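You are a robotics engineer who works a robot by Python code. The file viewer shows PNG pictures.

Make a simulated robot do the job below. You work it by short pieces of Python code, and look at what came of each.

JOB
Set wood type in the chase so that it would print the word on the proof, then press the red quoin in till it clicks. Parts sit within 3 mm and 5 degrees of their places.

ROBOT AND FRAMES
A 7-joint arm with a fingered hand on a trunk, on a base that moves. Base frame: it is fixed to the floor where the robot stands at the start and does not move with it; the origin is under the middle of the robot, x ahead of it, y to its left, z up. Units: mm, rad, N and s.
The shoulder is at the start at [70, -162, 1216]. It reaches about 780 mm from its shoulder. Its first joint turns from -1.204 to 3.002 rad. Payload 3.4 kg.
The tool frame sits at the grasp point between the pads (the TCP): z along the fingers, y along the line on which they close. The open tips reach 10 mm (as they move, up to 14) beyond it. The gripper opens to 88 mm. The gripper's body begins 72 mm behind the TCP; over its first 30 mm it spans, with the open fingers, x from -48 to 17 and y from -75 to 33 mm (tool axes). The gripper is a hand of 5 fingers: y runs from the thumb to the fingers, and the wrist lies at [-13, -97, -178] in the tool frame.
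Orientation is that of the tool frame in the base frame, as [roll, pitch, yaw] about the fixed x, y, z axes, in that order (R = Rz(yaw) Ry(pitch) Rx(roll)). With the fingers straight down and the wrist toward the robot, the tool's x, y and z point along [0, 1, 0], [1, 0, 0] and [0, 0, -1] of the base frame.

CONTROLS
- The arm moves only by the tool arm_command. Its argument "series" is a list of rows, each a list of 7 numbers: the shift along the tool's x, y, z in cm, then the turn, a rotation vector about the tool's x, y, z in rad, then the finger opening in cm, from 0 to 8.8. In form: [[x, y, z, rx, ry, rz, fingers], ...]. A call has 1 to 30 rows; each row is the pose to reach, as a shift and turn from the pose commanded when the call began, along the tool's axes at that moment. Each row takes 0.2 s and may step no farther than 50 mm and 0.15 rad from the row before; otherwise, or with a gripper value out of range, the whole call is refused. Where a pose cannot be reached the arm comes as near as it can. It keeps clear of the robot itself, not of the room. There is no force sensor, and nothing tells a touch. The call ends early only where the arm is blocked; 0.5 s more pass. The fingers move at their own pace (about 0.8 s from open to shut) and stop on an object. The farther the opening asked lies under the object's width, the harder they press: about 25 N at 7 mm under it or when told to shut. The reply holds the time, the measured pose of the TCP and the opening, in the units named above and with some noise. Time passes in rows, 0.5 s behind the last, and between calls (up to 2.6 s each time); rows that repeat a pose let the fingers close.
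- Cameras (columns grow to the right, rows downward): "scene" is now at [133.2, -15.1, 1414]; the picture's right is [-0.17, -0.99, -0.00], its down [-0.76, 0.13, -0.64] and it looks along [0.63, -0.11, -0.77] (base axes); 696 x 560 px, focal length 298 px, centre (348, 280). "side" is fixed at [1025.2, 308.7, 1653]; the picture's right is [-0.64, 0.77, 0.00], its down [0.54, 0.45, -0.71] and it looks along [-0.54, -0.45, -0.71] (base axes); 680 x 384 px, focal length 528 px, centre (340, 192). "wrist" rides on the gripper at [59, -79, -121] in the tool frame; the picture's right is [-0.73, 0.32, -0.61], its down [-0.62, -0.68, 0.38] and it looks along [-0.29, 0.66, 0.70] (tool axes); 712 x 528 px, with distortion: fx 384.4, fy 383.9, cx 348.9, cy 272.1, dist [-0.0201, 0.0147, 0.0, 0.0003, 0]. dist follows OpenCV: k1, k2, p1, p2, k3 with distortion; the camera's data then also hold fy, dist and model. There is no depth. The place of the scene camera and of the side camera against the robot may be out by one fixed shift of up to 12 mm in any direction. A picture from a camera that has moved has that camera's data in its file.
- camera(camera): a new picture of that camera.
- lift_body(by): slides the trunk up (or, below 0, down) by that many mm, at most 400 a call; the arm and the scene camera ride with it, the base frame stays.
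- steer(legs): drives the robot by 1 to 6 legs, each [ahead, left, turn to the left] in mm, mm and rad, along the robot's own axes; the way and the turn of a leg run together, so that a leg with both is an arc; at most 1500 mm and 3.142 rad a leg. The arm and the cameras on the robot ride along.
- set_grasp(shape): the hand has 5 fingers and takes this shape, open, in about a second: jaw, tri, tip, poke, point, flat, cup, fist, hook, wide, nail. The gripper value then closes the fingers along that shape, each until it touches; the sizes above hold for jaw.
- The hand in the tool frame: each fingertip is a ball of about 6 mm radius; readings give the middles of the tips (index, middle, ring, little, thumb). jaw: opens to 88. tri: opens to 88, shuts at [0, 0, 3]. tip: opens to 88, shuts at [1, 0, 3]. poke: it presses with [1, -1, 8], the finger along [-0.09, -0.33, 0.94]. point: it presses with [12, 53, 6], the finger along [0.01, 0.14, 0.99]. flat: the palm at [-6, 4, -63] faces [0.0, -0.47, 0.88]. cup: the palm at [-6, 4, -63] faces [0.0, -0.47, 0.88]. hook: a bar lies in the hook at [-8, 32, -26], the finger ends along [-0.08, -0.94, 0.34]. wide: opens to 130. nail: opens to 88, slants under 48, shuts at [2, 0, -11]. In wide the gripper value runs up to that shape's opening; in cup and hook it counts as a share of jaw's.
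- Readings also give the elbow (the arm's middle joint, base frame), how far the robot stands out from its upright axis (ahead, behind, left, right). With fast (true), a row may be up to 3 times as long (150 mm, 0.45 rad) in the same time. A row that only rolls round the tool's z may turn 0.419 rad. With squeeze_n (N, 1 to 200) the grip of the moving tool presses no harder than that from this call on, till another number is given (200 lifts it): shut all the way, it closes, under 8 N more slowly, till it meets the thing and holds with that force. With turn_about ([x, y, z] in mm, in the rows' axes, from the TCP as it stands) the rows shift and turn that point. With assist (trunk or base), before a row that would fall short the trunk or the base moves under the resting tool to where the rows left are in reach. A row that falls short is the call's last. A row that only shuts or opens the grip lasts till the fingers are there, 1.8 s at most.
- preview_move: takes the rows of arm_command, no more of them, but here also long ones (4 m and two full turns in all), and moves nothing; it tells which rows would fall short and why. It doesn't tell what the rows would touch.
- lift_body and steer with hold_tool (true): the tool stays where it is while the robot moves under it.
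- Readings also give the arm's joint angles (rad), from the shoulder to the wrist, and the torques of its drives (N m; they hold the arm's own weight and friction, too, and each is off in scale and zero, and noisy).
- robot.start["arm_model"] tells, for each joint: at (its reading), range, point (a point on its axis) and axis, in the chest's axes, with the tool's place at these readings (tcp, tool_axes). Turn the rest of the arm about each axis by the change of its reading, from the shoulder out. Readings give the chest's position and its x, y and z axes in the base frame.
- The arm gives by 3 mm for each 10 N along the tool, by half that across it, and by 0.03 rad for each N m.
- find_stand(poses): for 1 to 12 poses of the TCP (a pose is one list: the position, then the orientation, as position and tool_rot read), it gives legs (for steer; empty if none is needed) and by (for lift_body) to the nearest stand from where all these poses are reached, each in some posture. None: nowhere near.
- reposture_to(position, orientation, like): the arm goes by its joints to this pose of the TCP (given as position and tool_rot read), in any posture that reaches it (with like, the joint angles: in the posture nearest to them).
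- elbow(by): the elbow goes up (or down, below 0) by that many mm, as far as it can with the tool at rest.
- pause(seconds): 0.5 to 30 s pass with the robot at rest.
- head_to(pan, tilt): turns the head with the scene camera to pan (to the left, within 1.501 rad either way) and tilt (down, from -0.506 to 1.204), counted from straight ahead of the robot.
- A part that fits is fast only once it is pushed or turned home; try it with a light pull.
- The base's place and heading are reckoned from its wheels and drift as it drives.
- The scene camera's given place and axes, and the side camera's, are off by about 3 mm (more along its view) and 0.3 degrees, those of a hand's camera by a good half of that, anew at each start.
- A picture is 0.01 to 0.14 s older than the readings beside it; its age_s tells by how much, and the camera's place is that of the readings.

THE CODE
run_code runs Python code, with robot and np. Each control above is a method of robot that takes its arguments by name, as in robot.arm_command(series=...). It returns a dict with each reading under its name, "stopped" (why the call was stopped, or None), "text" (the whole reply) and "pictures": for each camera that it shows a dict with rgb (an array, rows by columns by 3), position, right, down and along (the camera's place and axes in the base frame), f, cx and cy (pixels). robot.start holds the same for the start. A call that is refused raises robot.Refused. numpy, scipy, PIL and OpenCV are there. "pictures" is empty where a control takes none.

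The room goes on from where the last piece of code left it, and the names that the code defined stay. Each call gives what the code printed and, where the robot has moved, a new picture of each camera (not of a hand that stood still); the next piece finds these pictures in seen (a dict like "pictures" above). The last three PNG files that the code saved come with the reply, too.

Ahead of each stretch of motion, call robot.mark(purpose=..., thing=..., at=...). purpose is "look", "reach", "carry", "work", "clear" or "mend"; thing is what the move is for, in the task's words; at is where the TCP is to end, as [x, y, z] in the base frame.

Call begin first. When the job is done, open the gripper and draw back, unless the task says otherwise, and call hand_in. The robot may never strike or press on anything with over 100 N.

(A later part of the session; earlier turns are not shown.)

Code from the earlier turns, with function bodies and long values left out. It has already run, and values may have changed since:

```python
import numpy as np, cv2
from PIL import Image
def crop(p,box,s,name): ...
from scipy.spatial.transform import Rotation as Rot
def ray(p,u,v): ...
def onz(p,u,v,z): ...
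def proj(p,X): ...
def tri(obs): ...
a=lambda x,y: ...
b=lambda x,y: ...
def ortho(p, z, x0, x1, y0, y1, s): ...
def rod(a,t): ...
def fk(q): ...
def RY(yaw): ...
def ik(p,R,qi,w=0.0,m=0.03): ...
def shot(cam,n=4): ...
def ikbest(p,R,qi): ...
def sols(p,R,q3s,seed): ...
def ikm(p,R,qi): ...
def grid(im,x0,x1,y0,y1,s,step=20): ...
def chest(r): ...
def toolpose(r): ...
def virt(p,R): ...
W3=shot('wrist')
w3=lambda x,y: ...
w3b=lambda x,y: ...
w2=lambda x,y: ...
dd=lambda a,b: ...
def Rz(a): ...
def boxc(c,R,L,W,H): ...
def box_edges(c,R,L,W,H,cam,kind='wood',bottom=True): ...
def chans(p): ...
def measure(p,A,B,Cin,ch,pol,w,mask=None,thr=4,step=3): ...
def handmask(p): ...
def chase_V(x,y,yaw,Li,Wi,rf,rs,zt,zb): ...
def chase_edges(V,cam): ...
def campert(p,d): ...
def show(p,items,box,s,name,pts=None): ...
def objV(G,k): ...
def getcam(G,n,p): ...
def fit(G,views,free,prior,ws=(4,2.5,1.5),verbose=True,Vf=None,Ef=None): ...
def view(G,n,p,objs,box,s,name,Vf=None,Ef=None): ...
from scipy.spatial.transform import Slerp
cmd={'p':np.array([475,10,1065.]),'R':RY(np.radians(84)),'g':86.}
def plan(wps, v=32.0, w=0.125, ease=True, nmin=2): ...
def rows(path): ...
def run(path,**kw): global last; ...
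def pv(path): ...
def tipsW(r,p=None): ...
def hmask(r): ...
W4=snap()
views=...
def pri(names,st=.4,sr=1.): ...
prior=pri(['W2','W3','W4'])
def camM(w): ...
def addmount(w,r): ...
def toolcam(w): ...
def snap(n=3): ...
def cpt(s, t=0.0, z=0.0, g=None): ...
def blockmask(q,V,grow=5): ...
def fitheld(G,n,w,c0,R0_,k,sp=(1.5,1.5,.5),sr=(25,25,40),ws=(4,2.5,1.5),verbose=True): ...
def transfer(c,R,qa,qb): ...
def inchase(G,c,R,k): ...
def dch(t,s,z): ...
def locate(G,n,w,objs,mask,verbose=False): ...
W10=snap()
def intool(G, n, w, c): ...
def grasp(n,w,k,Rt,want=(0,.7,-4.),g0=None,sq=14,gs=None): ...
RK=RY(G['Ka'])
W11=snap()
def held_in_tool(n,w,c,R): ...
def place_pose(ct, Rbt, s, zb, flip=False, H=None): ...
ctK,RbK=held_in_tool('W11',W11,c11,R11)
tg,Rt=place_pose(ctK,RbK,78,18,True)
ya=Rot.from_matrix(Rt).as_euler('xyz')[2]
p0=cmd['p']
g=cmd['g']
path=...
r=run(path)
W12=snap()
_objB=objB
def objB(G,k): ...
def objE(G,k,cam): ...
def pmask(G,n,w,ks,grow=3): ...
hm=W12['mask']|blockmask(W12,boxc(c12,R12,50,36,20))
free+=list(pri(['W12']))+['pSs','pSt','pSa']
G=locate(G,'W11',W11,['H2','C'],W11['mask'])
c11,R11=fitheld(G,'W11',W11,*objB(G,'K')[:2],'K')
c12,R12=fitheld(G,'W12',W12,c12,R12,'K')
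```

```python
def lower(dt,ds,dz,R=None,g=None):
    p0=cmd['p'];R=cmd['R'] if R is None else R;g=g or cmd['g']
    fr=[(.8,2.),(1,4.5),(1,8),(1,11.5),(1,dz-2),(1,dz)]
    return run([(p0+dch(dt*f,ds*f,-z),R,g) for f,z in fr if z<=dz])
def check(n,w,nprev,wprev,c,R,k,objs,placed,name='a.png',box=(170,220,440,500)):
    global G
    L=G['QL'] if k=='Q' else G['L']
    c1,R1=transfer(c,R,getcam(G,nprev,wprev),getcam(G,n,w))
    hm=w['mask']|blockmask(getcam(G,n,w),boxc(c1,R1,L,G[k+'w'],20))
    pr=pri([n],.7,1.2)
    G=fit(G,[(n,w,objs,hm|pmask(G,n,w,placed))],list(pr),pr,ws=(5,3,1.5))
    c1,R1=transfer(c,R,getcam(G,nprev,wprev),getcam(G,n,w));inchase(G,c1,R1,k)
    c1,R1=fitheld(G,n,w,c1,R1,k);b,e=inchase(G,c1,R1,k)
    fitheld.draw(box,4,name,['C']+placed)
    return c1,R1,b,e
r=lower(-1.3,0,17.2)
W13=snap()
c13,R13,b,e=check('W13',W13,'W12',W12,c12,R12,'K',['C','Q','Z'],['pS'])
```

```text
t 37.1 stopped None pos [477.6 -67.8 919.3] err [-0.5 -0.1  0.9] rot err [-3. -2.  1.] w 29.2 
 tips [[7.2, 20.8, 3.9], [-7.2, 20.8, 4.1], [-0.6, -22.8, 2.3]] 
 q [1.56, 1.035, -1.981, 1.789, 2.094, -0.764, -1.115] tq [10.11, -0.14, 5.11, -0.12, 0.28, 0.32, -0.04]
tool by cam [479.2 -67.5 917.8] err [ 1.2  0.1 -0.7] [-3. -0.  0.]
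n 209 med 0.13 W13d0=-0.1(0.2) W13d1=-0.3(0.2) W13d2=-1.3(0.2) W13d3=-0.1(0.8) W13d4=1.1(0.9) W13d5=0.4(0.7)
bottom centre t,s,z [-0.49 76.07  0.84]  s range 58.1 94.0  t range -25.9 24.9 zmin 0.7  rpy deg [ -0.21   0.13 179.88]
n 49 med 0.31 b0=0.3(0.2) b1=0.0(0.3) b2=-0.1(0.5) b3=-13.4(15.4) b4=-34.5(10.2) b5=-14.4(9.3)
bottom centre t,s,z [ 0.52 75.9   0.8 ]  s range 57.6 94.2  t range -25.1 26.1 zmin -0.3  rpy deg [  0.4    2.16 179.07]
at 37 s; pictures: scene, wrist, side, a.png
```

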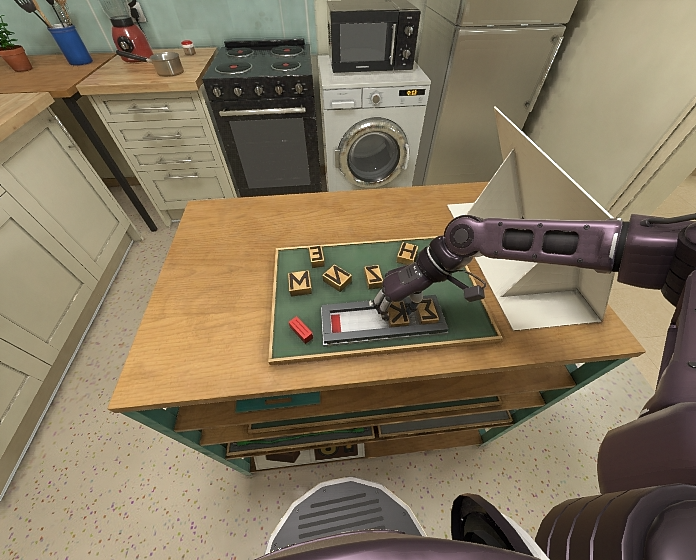

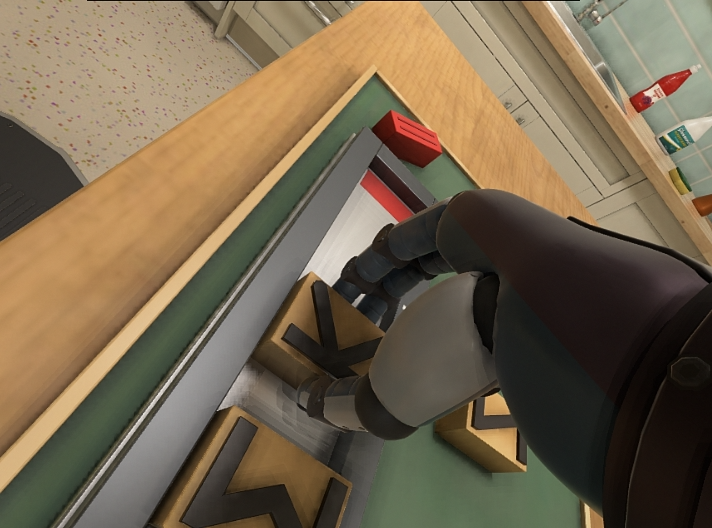

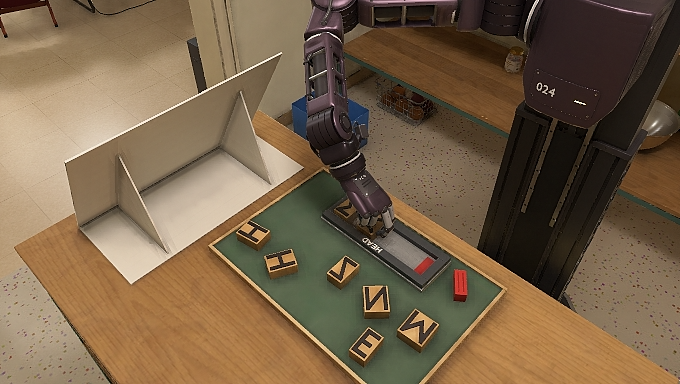

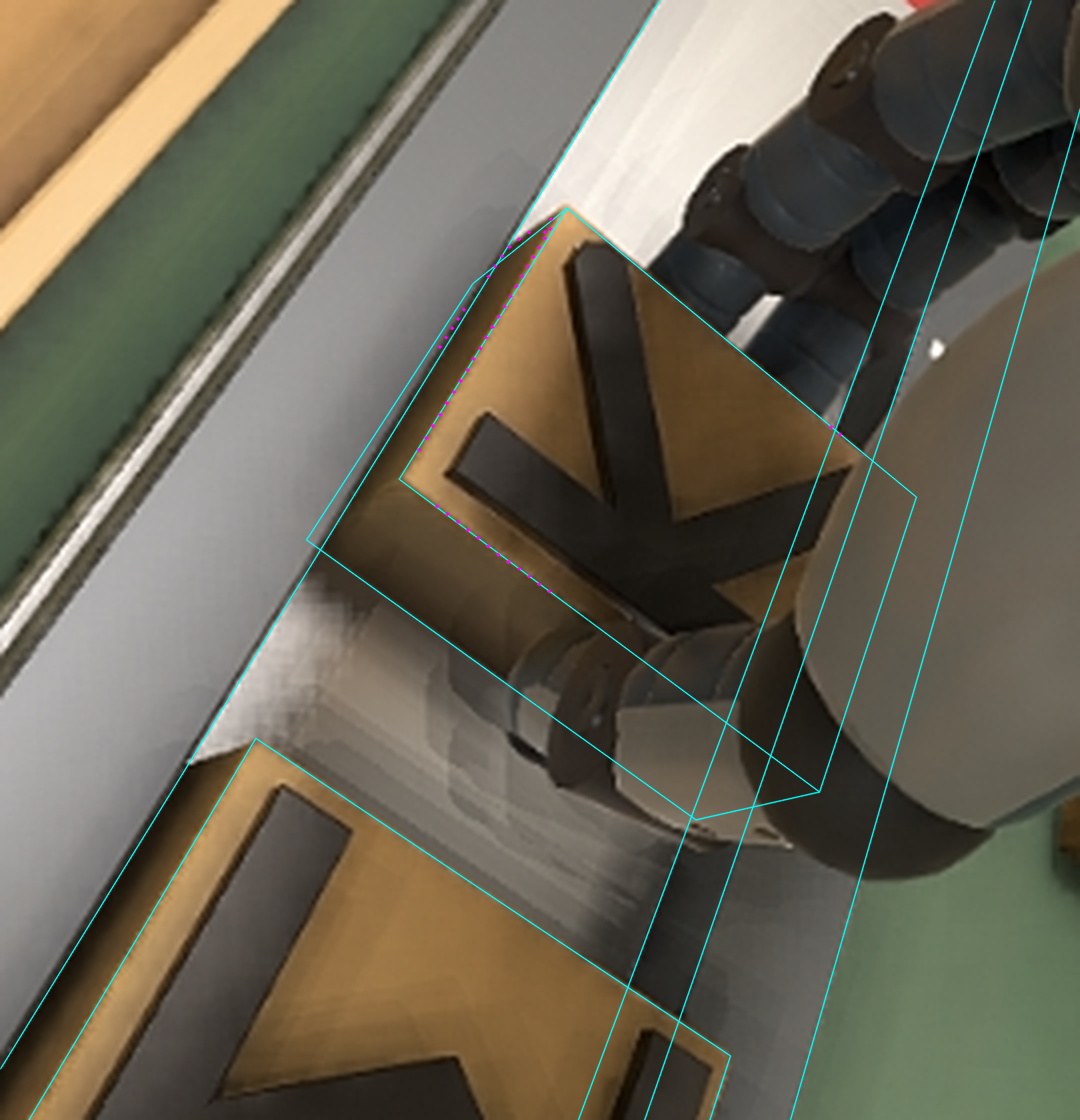

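```python
robot.mark(purpose='clear',thing='wood type K',at=[float(x) for x in cmd['p']+[0,0,22]])
r=run([(cmd['p'],cmd['R'],43)])
RH=RY(np.pi/2+G['H1a']);pH=np.array([G['H1x'],G['H1y'],912.])
robot.mark(purpose='reach',thing='wood type H',at=[float(x) for x in pH])
p0=cmd['p']
path=plan([(p0+[0,0,22],cmd['R'],43,12),(p0+[30,-10,42],RY(np.radians(150)),48),(pH+[-22,8,48],RY(np.radians(76)),60),(pH+[0,0,32],RH,60,20)],w=.135)
print(len(path));pv(path)
r=run(path);print(r['elbow'])
W14=snap()
```

```text
t 38.5 stopped None pos [477.6 -67.8 919.6] err [-0.5 -0.1  1.2] rot err [-3. -2.  1.] w 43.1 
 tips [[7.4, 26.1, 3.3], [-7.6, 28.4, 3.9], [0.0, -29.6, 2.3]] 
 q [1.562, 1.035, -1.981, 1.789, 2.094, -0.764, -1.115] tq [10.26, 0.19, 5.02, -0.01, 0.3, 0.25, -0.01]
19
every row is in reach
fingertips at the last pose, as now bent (base frame): [[673.0, -151.0, 940.0], [667.0, -163.0, 941.0], [630.0, -157.0, 992.0], [625.0, -167.0, 997.0], [621.0, -128.0, 941.0]]
t 42.7 stopped None pos [ 646.1 -144.2  944.3] err [-0.1 -1.2  0.3] rot err [3. 5. 4.] w 60.4 
 tips [[6.9, 35.2, 4.0], [-6.7, 36.5, 3.3], [0.2, -36.9, 3.1]] 
 q [1.621, 0.752, -1.972, 1.522, 0.934, -1.108, 1.567] tq [14.07, -0.32, 5.12, -0.95, -0.43, 0.0, -0.03]
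[357.7, -249.2, 1217.8]
tool by cam [ 645.9 -143.7  942.1] err [-0.3 -0.8 -1.9] [3. 4. 4.]
at 43 s; pictures: scene, wrist, side
```

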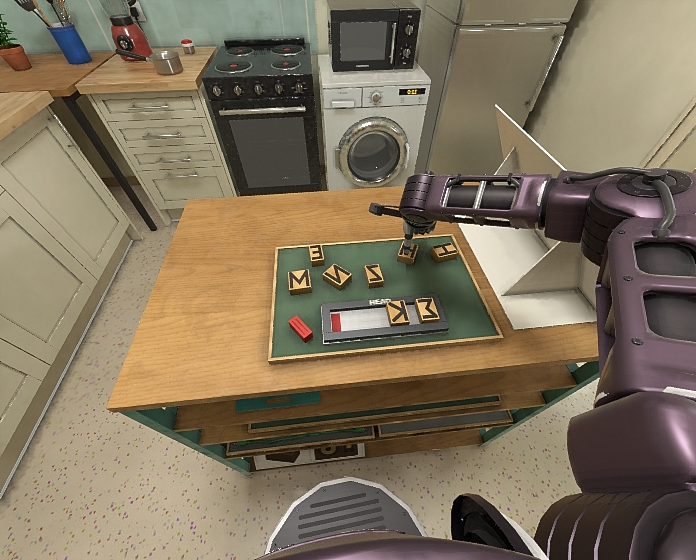

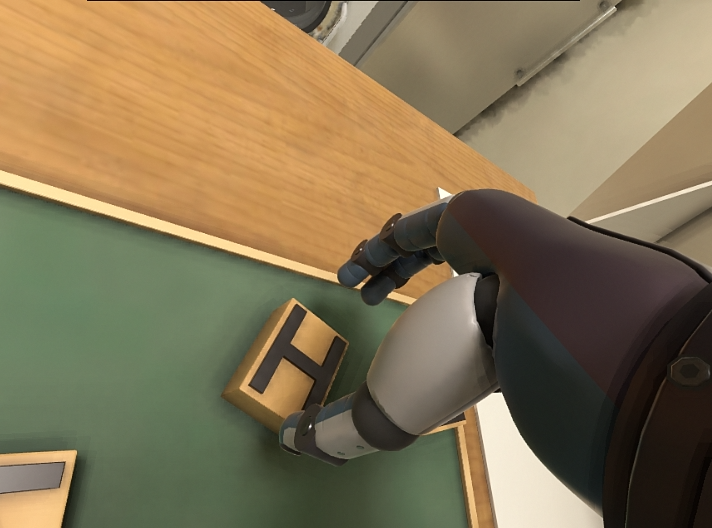

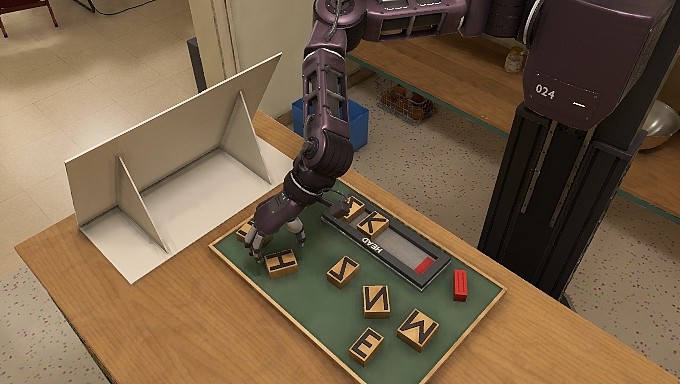

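```python
def refine(n,w,k,others):
    global G
    pr=pri([n],.7,1.2);fr=list(pr)+[k+x for x in 'xya'];pr.update({k+'x':(G[k+'x'],.4),k+'y':(G[k+'y'],.4),k+'a':(G[k+'a'],.008)})
    G=fit(G,[(n,w,[k]+others,w['mask'])],fr,pr,ws=(6,3,1.5));print('in tool',intool(G,n,w,objB(G,k)[0])[:2])
def face(n,w,k,s=8,dz=1.2):
    c,R,L,W,H=objB(G,k);q=getcam(G,n,w)
    A,B=np.meshgrid(np.arange(30,-30,-1/s),np.arange(32,-32,-1/s))
    X=c+np.stack([B.ravel(),A.ravel(),np.full(A.size,dz)],1)@R.T;uv=proj(q,X)-.5
    im=cv2.remap(np.ascontiguousarray(w['rgb']),uv[:,0].reshape(A.shape).astype('f4'),uv[:,1].reshape(A.shape).astype('f4'),cv2.INTER_CUBIC)
    cv2.line(im,(0,32*s),(60*s,32*s),(0,255,255),1);return im
refine('W14',W14,'H1',['Z'])
view(G,'W14',W14,['H1','Z'],(0,250,450,528),2,'a.png')
Image.fromarray(np.hstack([face('W14',W14,'H1'),face('W4',W4,'H2'),face('W3',W3,'N')])).save('b.png')
```

```text
n 163 med 0.09 W14d0=-0.1(0.3) W14d1=-1.4(0.2) W14d2=-1.0(0.2) W14d3=0.6(1.1) W14d4=-0.1(1.1) W14d5=0.2(1.1) H1x=646.1(0.1) H1y=-142.9(0.2) H1a=-30.9(0.2)
in tool (array([-0.522, -0.467, 28.671]), array([ 646.836, -142.777,  943.312]))
at 43 s; pictures: a.png, b.png
```

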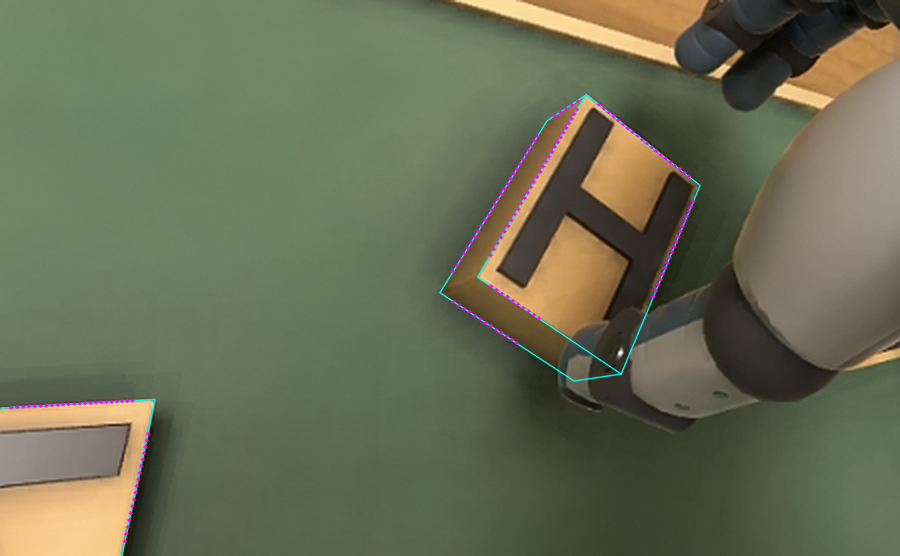

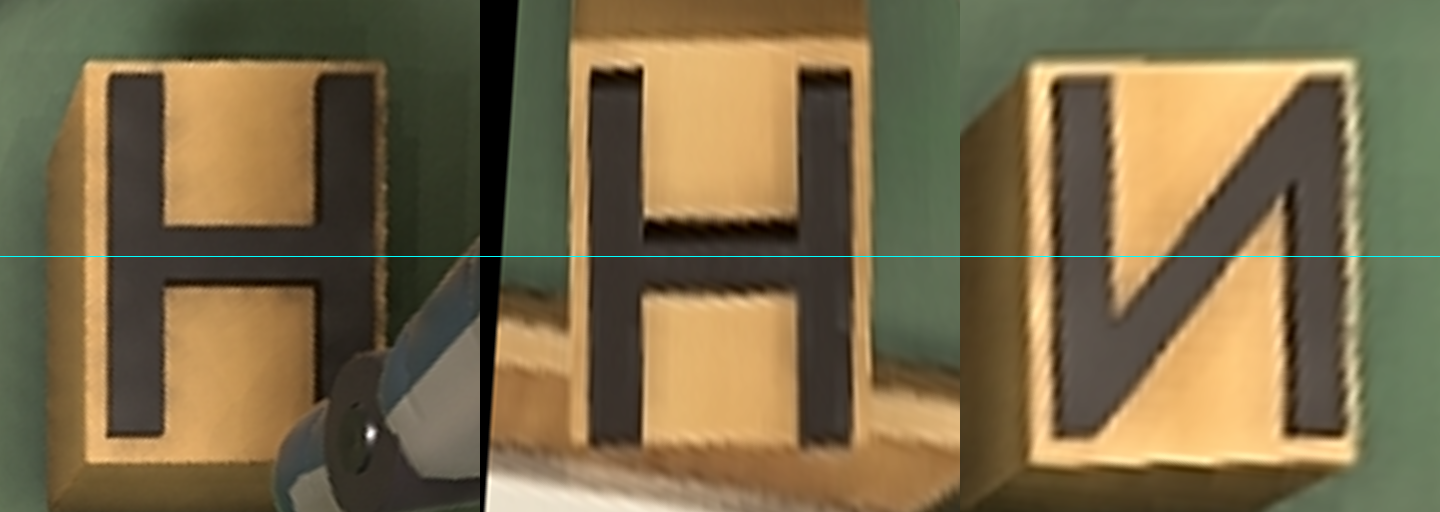

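```python
RH=RY(np.pi/2+G['H1a'])
grasp('W14',W14,'H1',RH,want=(0,.7,-2.4))
W15=snap()
G=locate(G,'W15',W15,['Z','H2'],W15['mask'],True)
c15,R15=fitheld(G,'W15',W15,*objB(G,'H1')[:2],'H1');print(intool(G,'W15',W15,c15)[0])
fitheld.draw((200,220,440,470),4,'a.png',())
```

```text
grasp at [ 644.831 -142.713  912.931]
t 45.1 stopped None pos [ 645.7 -142.1  912. ] err [ 0.9  0.6 -0.9] rot err [ 1. -2. -0.] w 44.6 
 tips [[6.0, 29.1, 3.0], [-7.6, 29.0, 2.7], [-0.3, -29.0, 1.6]] 
 q [1.541, 0.726, -1.988, 1.477, 0.86, -1.058, 1.635] tq [13.73, 0.26, 4.91, -0.83, -0.46, 0.03, -0.02]
tool by cam [ 645.6 -142.4  912. ] err [ 0.8  0.3 -0.9] [ 1. -1.  0.]
n 61 med 0.08 W15d0=-0.2(0.3) W15d1=-0.6(0.2) W15d2=0.1(0.4) W15d3=-0.0(1.0) W15d4=0.1(1.1) W15d5=0.4(1.0)
n 71 med 0.15 b0=0.1(0.1) b1=-0.1(0.2) b2=0.1(0.4) b3=-7.3(5.0) b4=-1.4(6.2) b5=-15.5(4.8)
[-0.631  0.333 -2.743]
at 45 s; pictures: scene, wrist, side, a.png
```

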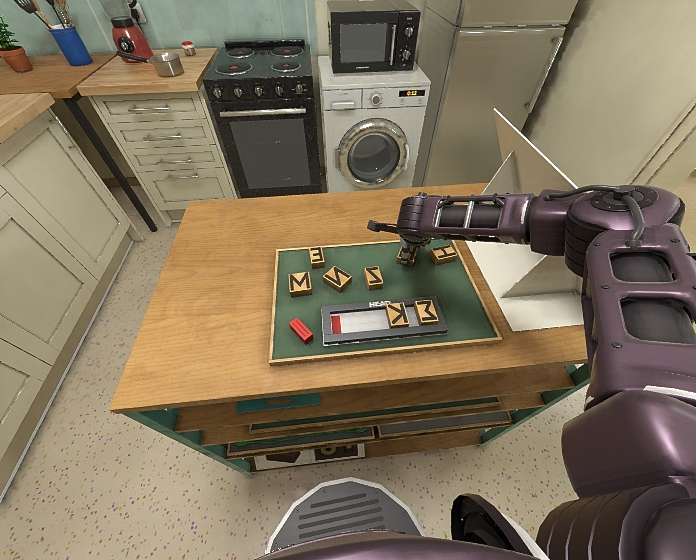

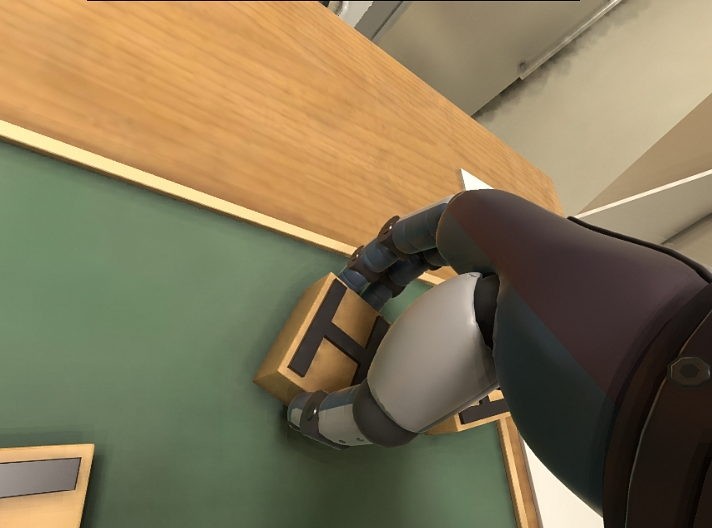

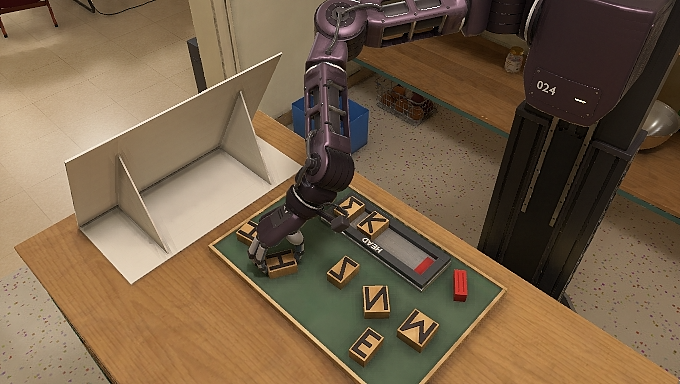

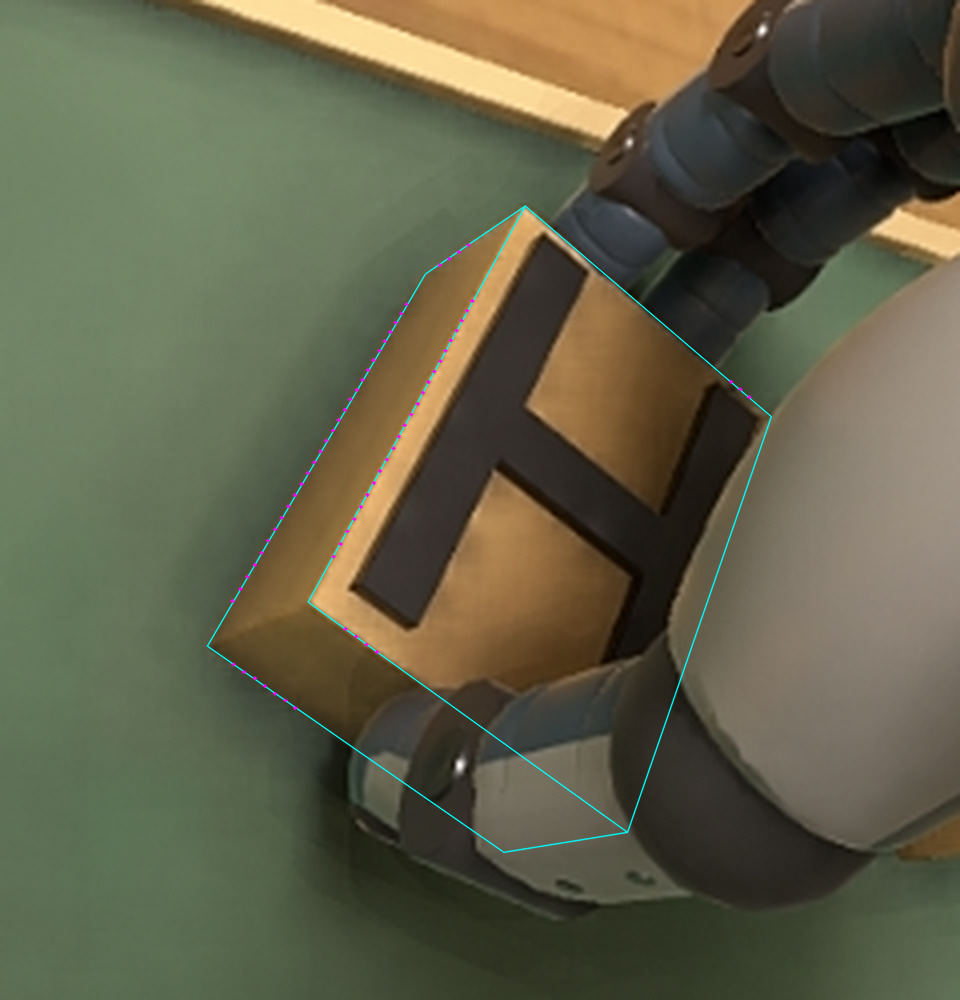

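```python
def carry(n,w,c,R,s,thing,s_end=None,zb=17.5,H=None):
    ct,Rbt=held_in_tool(n,w,c,R);tg,Rt=place_pose(ct,Rbt,s,zb,H=H);p0=cmd['p'];g=cmd['g'];R0_=cmd['R']
    u=(tg-p0)*[1,1,0];u/=np.linalg.norm(u);sl=Slerp([0,1],Rot.from_matrix(np.array([R0_,Rt])))
    a=p0+u*16;a[2]=955;b=tg-u*16;b[2]=957
    path=plan([(p0+[0,0,22],sl(.04).as_matrix(),g,14),(a,sl(.18).as_matrix(),g,24),(b,sl(.9).as_matrix(),g,34),(tg+[0,0,6],Rt,g,18),(tg,Rt,g,10)])
    e=place_pose(ct,Rbt,s_end or s,0,H=H)[0]
    robot.mark(purpose='carry',thing=thing,at=[float(x) for x in e])
    t=robot.preview_move(series=rows(path))['text'];print(len(path),t.split('\n')[0])
    if t.startswith('every row'): run(path)
carry('W15',W15,c15,R15,117.5,'wood type H',88.7)
W16=snap()
G.update(pKs=76.1,pKt=0.,pKa=np.pi)
c16,R16,b,e=check('W16',W16,'W15',W15,c15,R15,'H1',['C','Z','N','M'],['pK','pS'])
```

```text
11 every row is in reach
t 47.7 stopped None pos [480.8 -25.1 936.6] err [ 0.2  1.1 -0.7] rot err [ 2. -1. -1.] w 43.9 
 tips [[6.8, 27.8, 3.0], [-7.1, 28.2, 3.1], [0.5, -29.9, 2.5]] 
 q [1.592, 0.855, -2.033, 2.304, 0.592, -1.29, 1.761] tq [9.89, 0.18, 4.5, 0.24, -0.57, 0.05, -0.01]
tool by cam [481.5 -25.8 937.3] err [ 0.9  0.4 -0. ] [ 4. -1. -1.]
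n 449 med 0.13 W16d0=0.0(0.2) W16d1=0.6(0.2) W16d2=-0.8(0.1) W16d3=0.6(0.8) W16d4=-0.5(1.0) W16d5=-1.6(0.6)
bottom centre t,s,z [  0.02 117.93  17.87]  s range 98.9 137.0  t range -25.3 25.4 zmin 17.7  rpy deg [-0.2  -0.26  0.05]
n 70 med 0.12 b0=-0.4(0.2) b1=0.1(0.1) b2=0.1(0.4) b3=-3.2(5.8) b4=1.6(5.3) b5=6.5(4.8)
bottom centre t,s,z [ -0.43 117.96  17.97]  s range 98.7 137.2  t range -25.9 25.1 zmin 17.8  rpy deg [-0.39 -0.18  0.43]
at 48 s; pictures: scene, wrist, side, a.png
```

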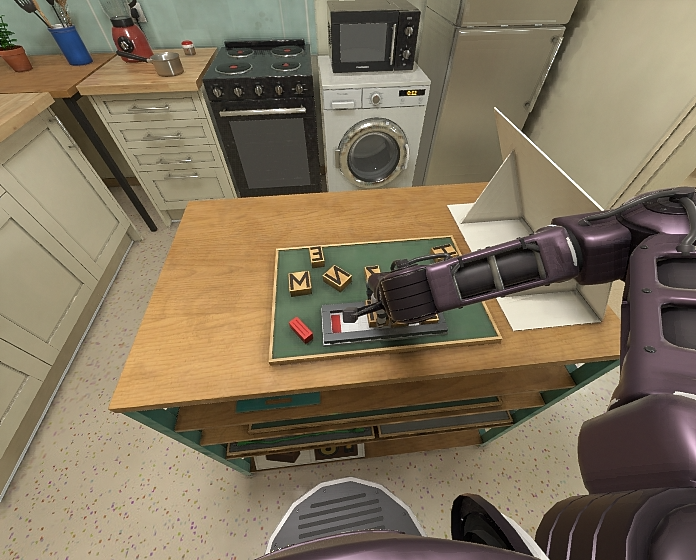

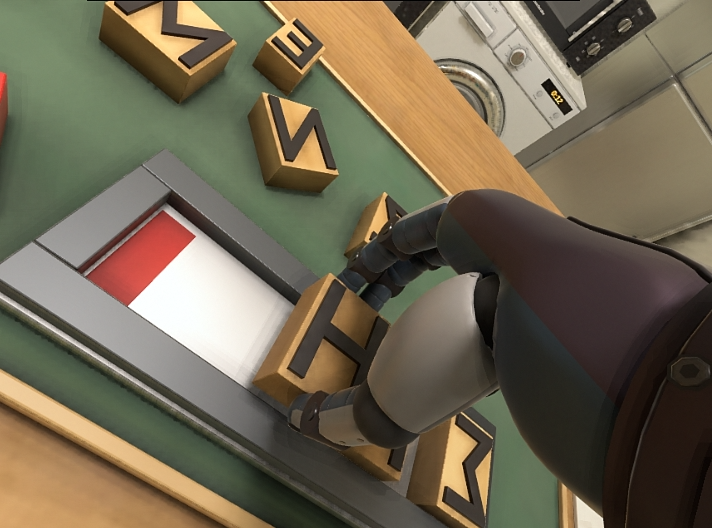

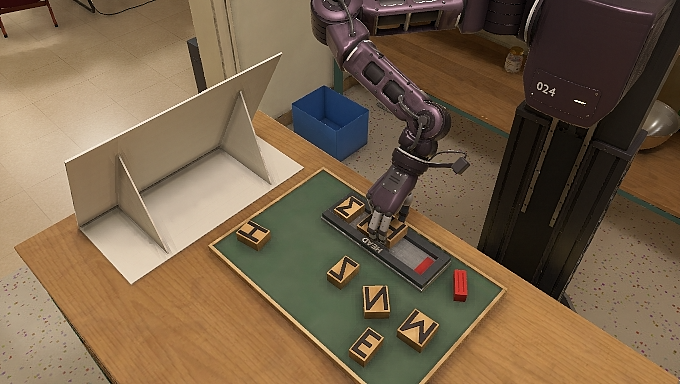

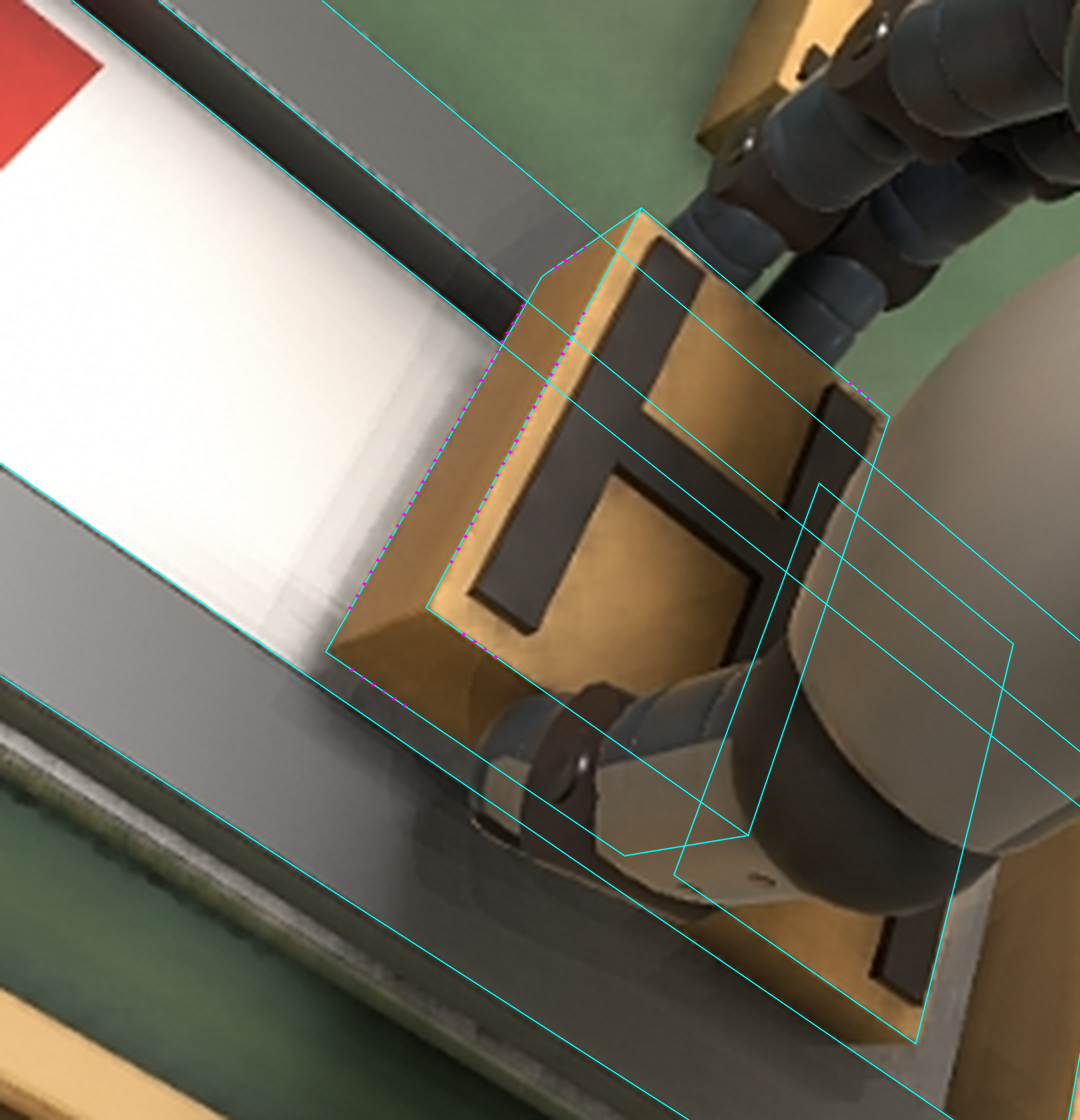

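```python
r=lower(.4,0,14.8,R=Rz(np.radians(-.3))@cmd['R'])
W17=snap()
c17,R17,b,e=check('W17',W17,'W16',W16,c16,R16,'H1',['C','Z','N','M'],['pK','pS'])
```

```text
t 49.4 stopped None pos [482.2 -25.8 928. ] err [1.2 0.5 5.5] rot err [  6. -13.   8.] w 43.9 
 tips [[6.8, 27.8, 3.0], [-6.5, 27.8, 2.3], [0.5, -29.9, 2.5]] 
 q [1.55, 0.841, -2.053, 2.276, 0.527, -1.274, 1.787] tq [7.61, 0.53, 2.35, 0.5, 0.27, 0.17, -0.09]
tool by cam [481.7 -26.9 926.7] err [ 0.7 -0.6  4.3] [  4. -11.   5.]
n 435 med 0.13 W17d0=-1.1(0.2) W17d1=-0.9(0.1) W17d2=-0.9(0.1) W17d3=1.2(0.7) W17d4=-1.1(0.9) W17d5=-1.2(0.5)
bottom centre t,s,z [  0.61 118.76   7.3 ]  s range 99.5 138.0  t range -24.9 26.1 zmin 6.9  rpy deg [-0.31 -0.77  0.48]
n 59 med 0.17 b0=-0.0(0.3) b1=-0.9(0.2) b2=0.4(0.5) b3=-5.0(7.5) b4=-77.0(12.0) b5=7.0(6.7)
bottom centre t,s,z [  2.22 117.92   7.81]  s range 98.5 137.3  t range -23.3 27.7 zmin 5.4  rpy deg [-0.35 -5.19  0.89]
at 49 s; pictures: scene, wrist, side, a.png
```

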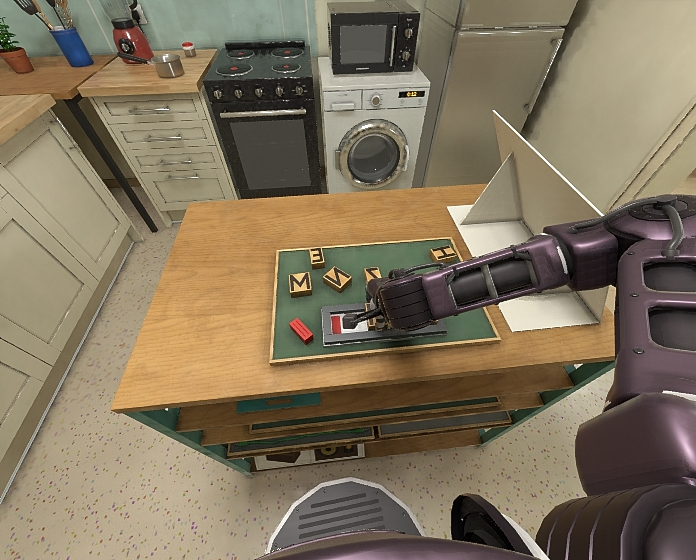

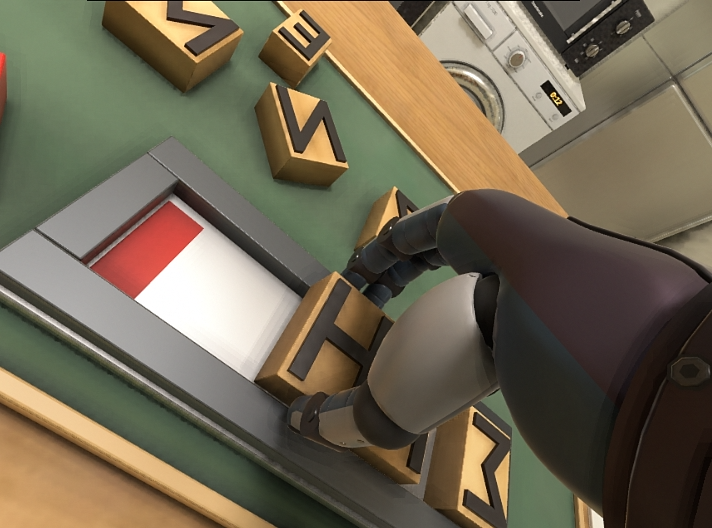

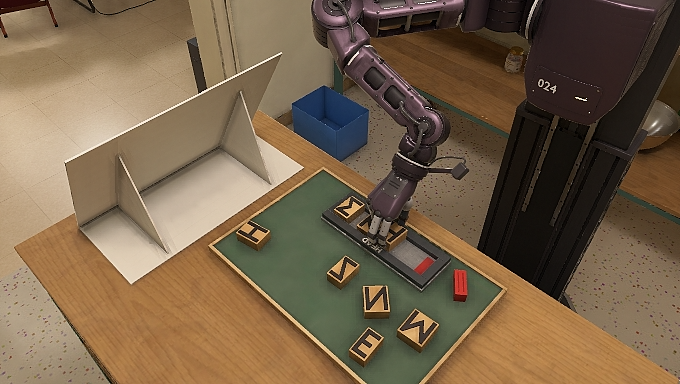

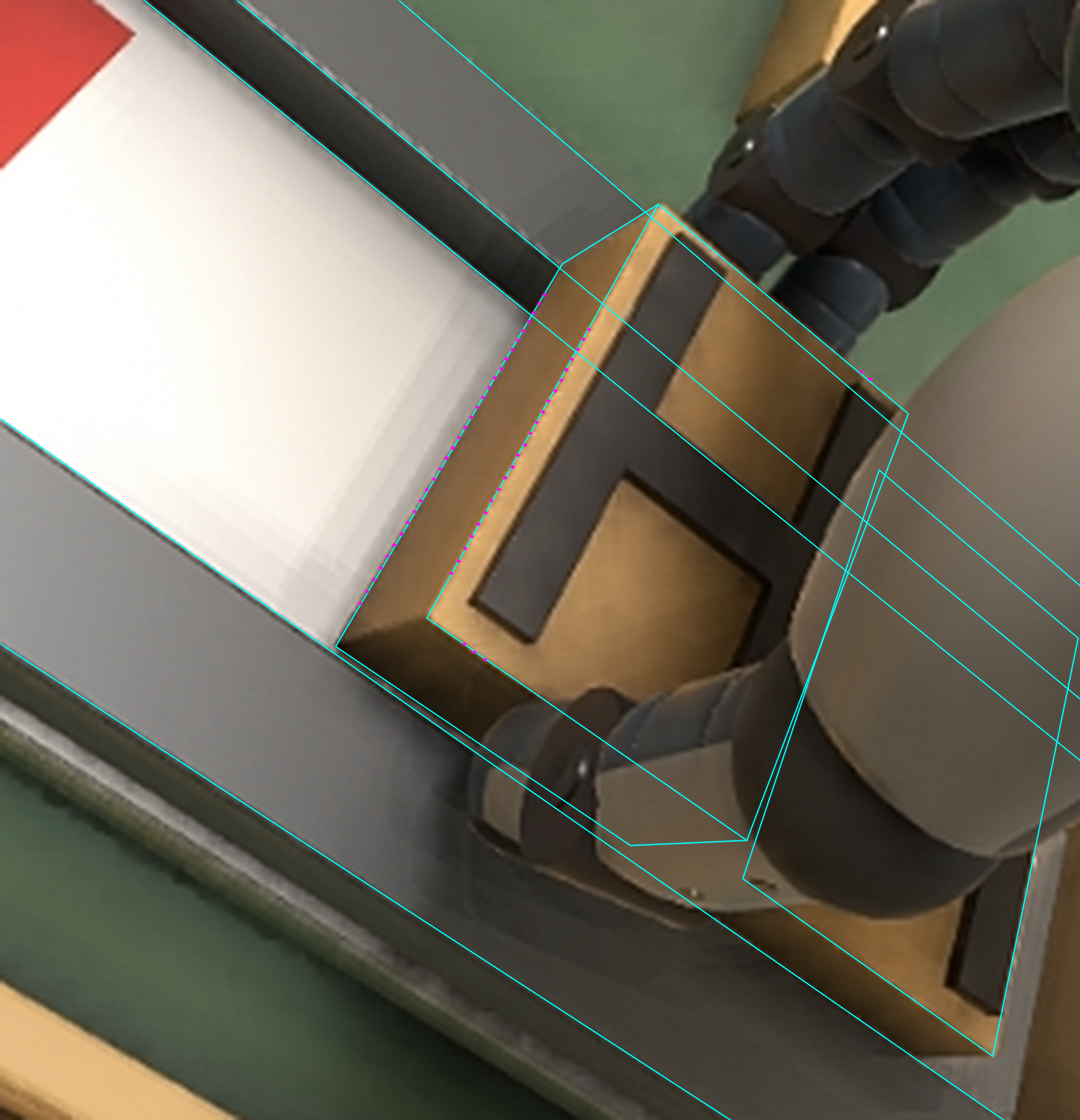

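```python
robot.mark(purpose='mend',thing='wood type H',at=[float(x) for x in cmd['p']])
p0=cmd['p'];R0c=cmd['R'];g=cmd['g'];sax=dch(0,1,0)
r=run([(p0+dch(0,0,4),R0c,g),(p0+dch(-.3,0,7.5),rod(sax,np.radians(1.5))@R0c,g),(p0+dch(-.8,0,8.7),rod(sax,np.radians(4.2))@R0c,g)])
W18=snap()
c18,R18,b,e=check('W18',W18,'W17',W17,c17,R17,'H1',['C','Z','N','M'],['pK','pS'])
```

```text
t 50.3 stopped None pos [480.  -25.8 929.8] err [-0.2  0.4 -1.4] rot err [ 1.  2. -1.] w 43.6 
 tips [[6.8, 27.8, 3.0], [-6.7, 28.3, 3.0], [0.5, -29.9, 2.5]] 
 q [1.588, 0.84, -2.033, 2.244, 0.681, -1.241, 1.719] tq [11.06, 0.39, 4.8, 0.31, -0.39, 0.08, -0.06]
tool by cam [481.2 -25.6 930.8] err [ 1.1  0.6 -0.3] [4. 2. 0.]
n 433 med 0.14 W18d0=-0.2(0.2) W18d1=0.4(0.2) W18d2=-0.7(0.1) W18d3=-0.0(0.8) W18d4=-0.3(1.0) W18d5=-1.1(0.7)
bottom centre t,s,z [ -0.27 117.36  11.92]  s range 98.1 136.6  t range -25.8 25.2 zmin 11.7  rpy deg [-0.4  -0.2   0.56]
n 67 med 0.14 b0=-0.4(0.2) b1=0.4(0.1) b2=0.2(0.4) b3=18.4(6.2) b4=24.4(5.9) b5=-7.6(5.4)
bottom centre t,s,z [ -1.19 118.05  12.17]  s range 99.0 137.1  t range -26.6 24.2 zmin 11.4  rpy deg [0.57 1.26 0.13]
at 50 s; pictures: scene, wrist, side, a.png
```

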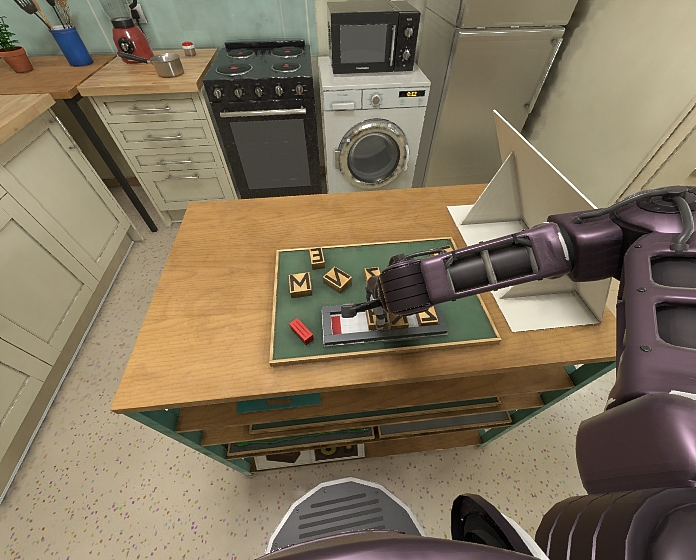

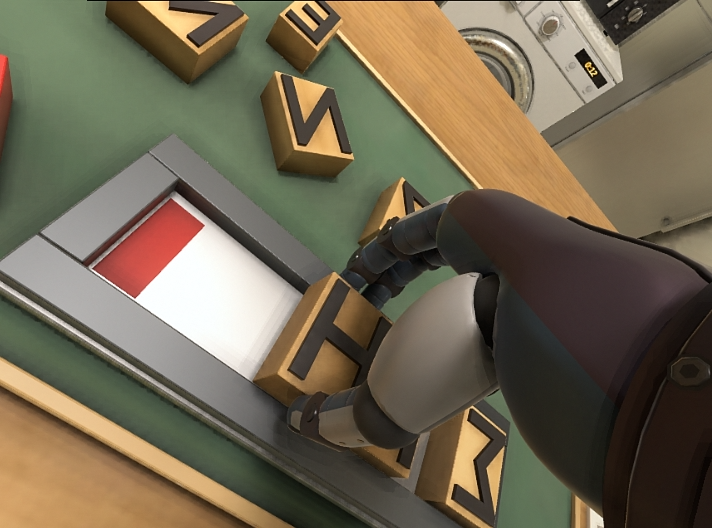

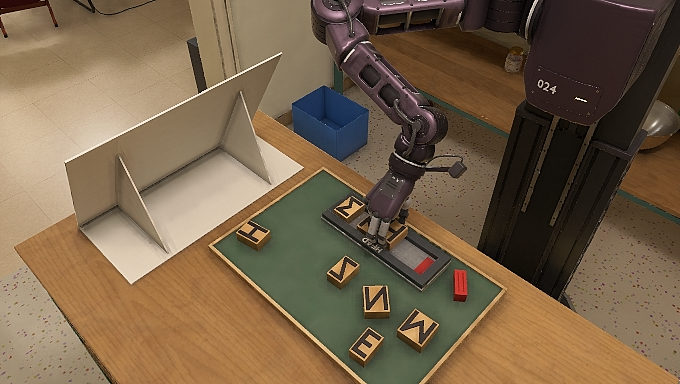

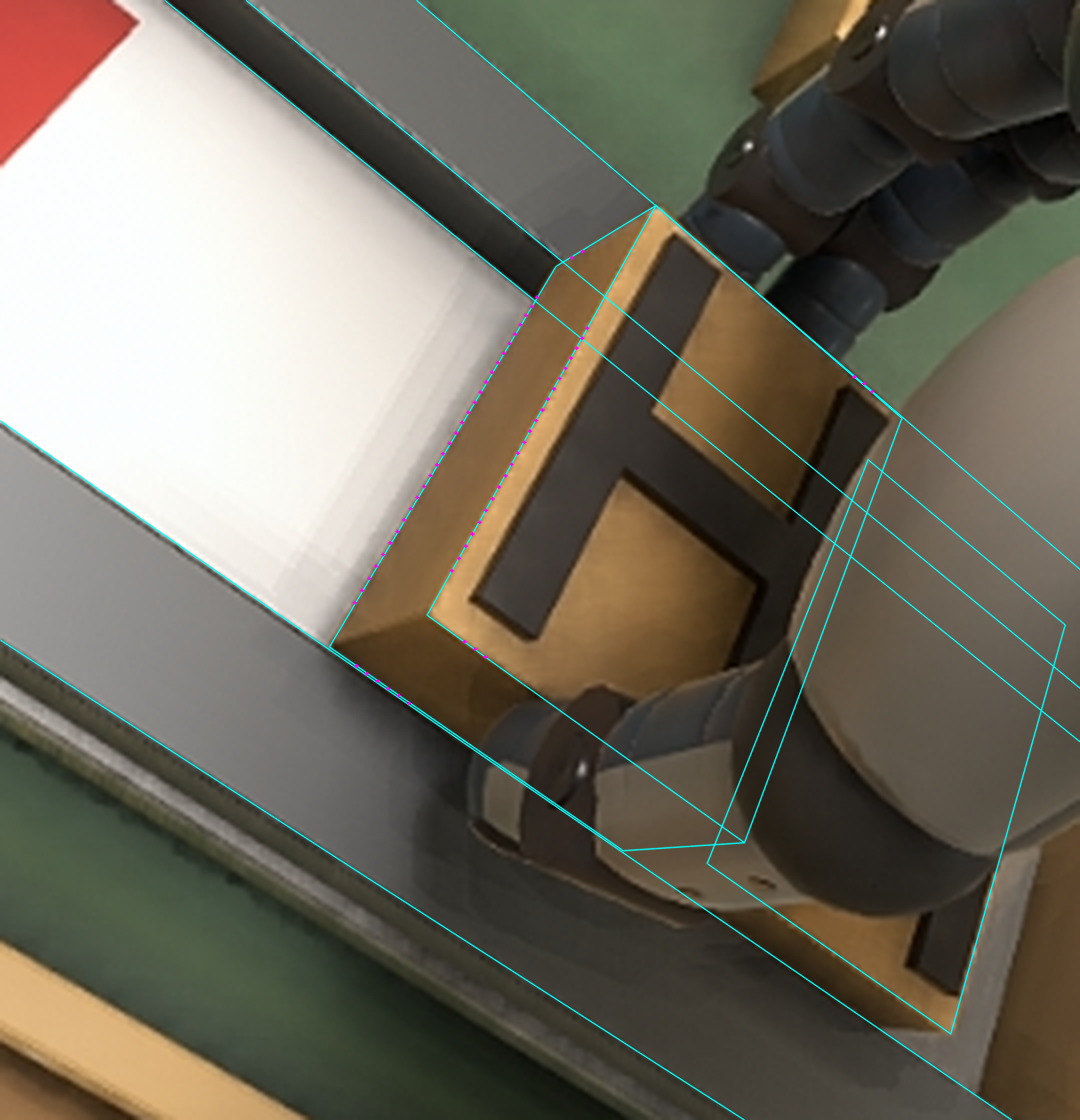

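```python
p0=cmd['p'];R0c=cmd['R']
r=run([(p0+dch(.5,0,-1.2),R0c,g),(p0+dch(.7,0,-2.8),R0c,g),(p0+dch(.7,0,-5),R0c,g),(p0+dch(.6,0,-7.3),R0c,g)])
W19=snap()
c19,R19,b,e=check('W19',W19,'W18',W18,c18,R18,'H1',['C','Z','N','M'],['pK','pS'])
```

```text
t 51.4 stopped None pos [481.8 -24.7 925.3] err [1.  1.6 1.4] rot err [ 1.  2. -1.] w 43.5 
 tips [[8.7, 28.4, 3.2], [-6.7, 28.3, 3.0], [-0.3, -29.6, 2.3]] 
 q [1.571, 0.834, -2.035, 2.232, 0.663, -1.234, 1.724] tq [9.93, -0.19, 4.48, 0.56, -0.44, -0.01, 0.0]
tool by cam [483.3 -24.4 924.8] err [2.6 1.8 0.9] [ 5. -0. -1.]
n 421 med 0.17 W19d0=0.4(0.2) W19d1=1.8(0.2) W19d2=-1.1(0.2) W19d3=-0.4(0.8) W19d4=0.2(1.0) W19d5=-1.3(0.7)
bottom centre t,s,z [ -0.06 118.14   6.22]  s range 99.1 137.2  t range -25.4 25.3 zmin 5.5  rpy deg [0.59 1.13 0.03]
n 66 med 0.06 b0=0.4(0.2) b1=-0.7(0.1) b2=-0.2(0.4) b3=20.5(6.4) b4=-2.7(5.8) b5=20.3(5.9)
bottom centre t,s,z [  0.43 117.87   6.08]  s range 98.3 137.4  t range -25.3 26.2 zmin 5.0  rpy deg [1.77 1.05 1.22]
at 51 s; pictures: scene, wrist, side, a.png
```

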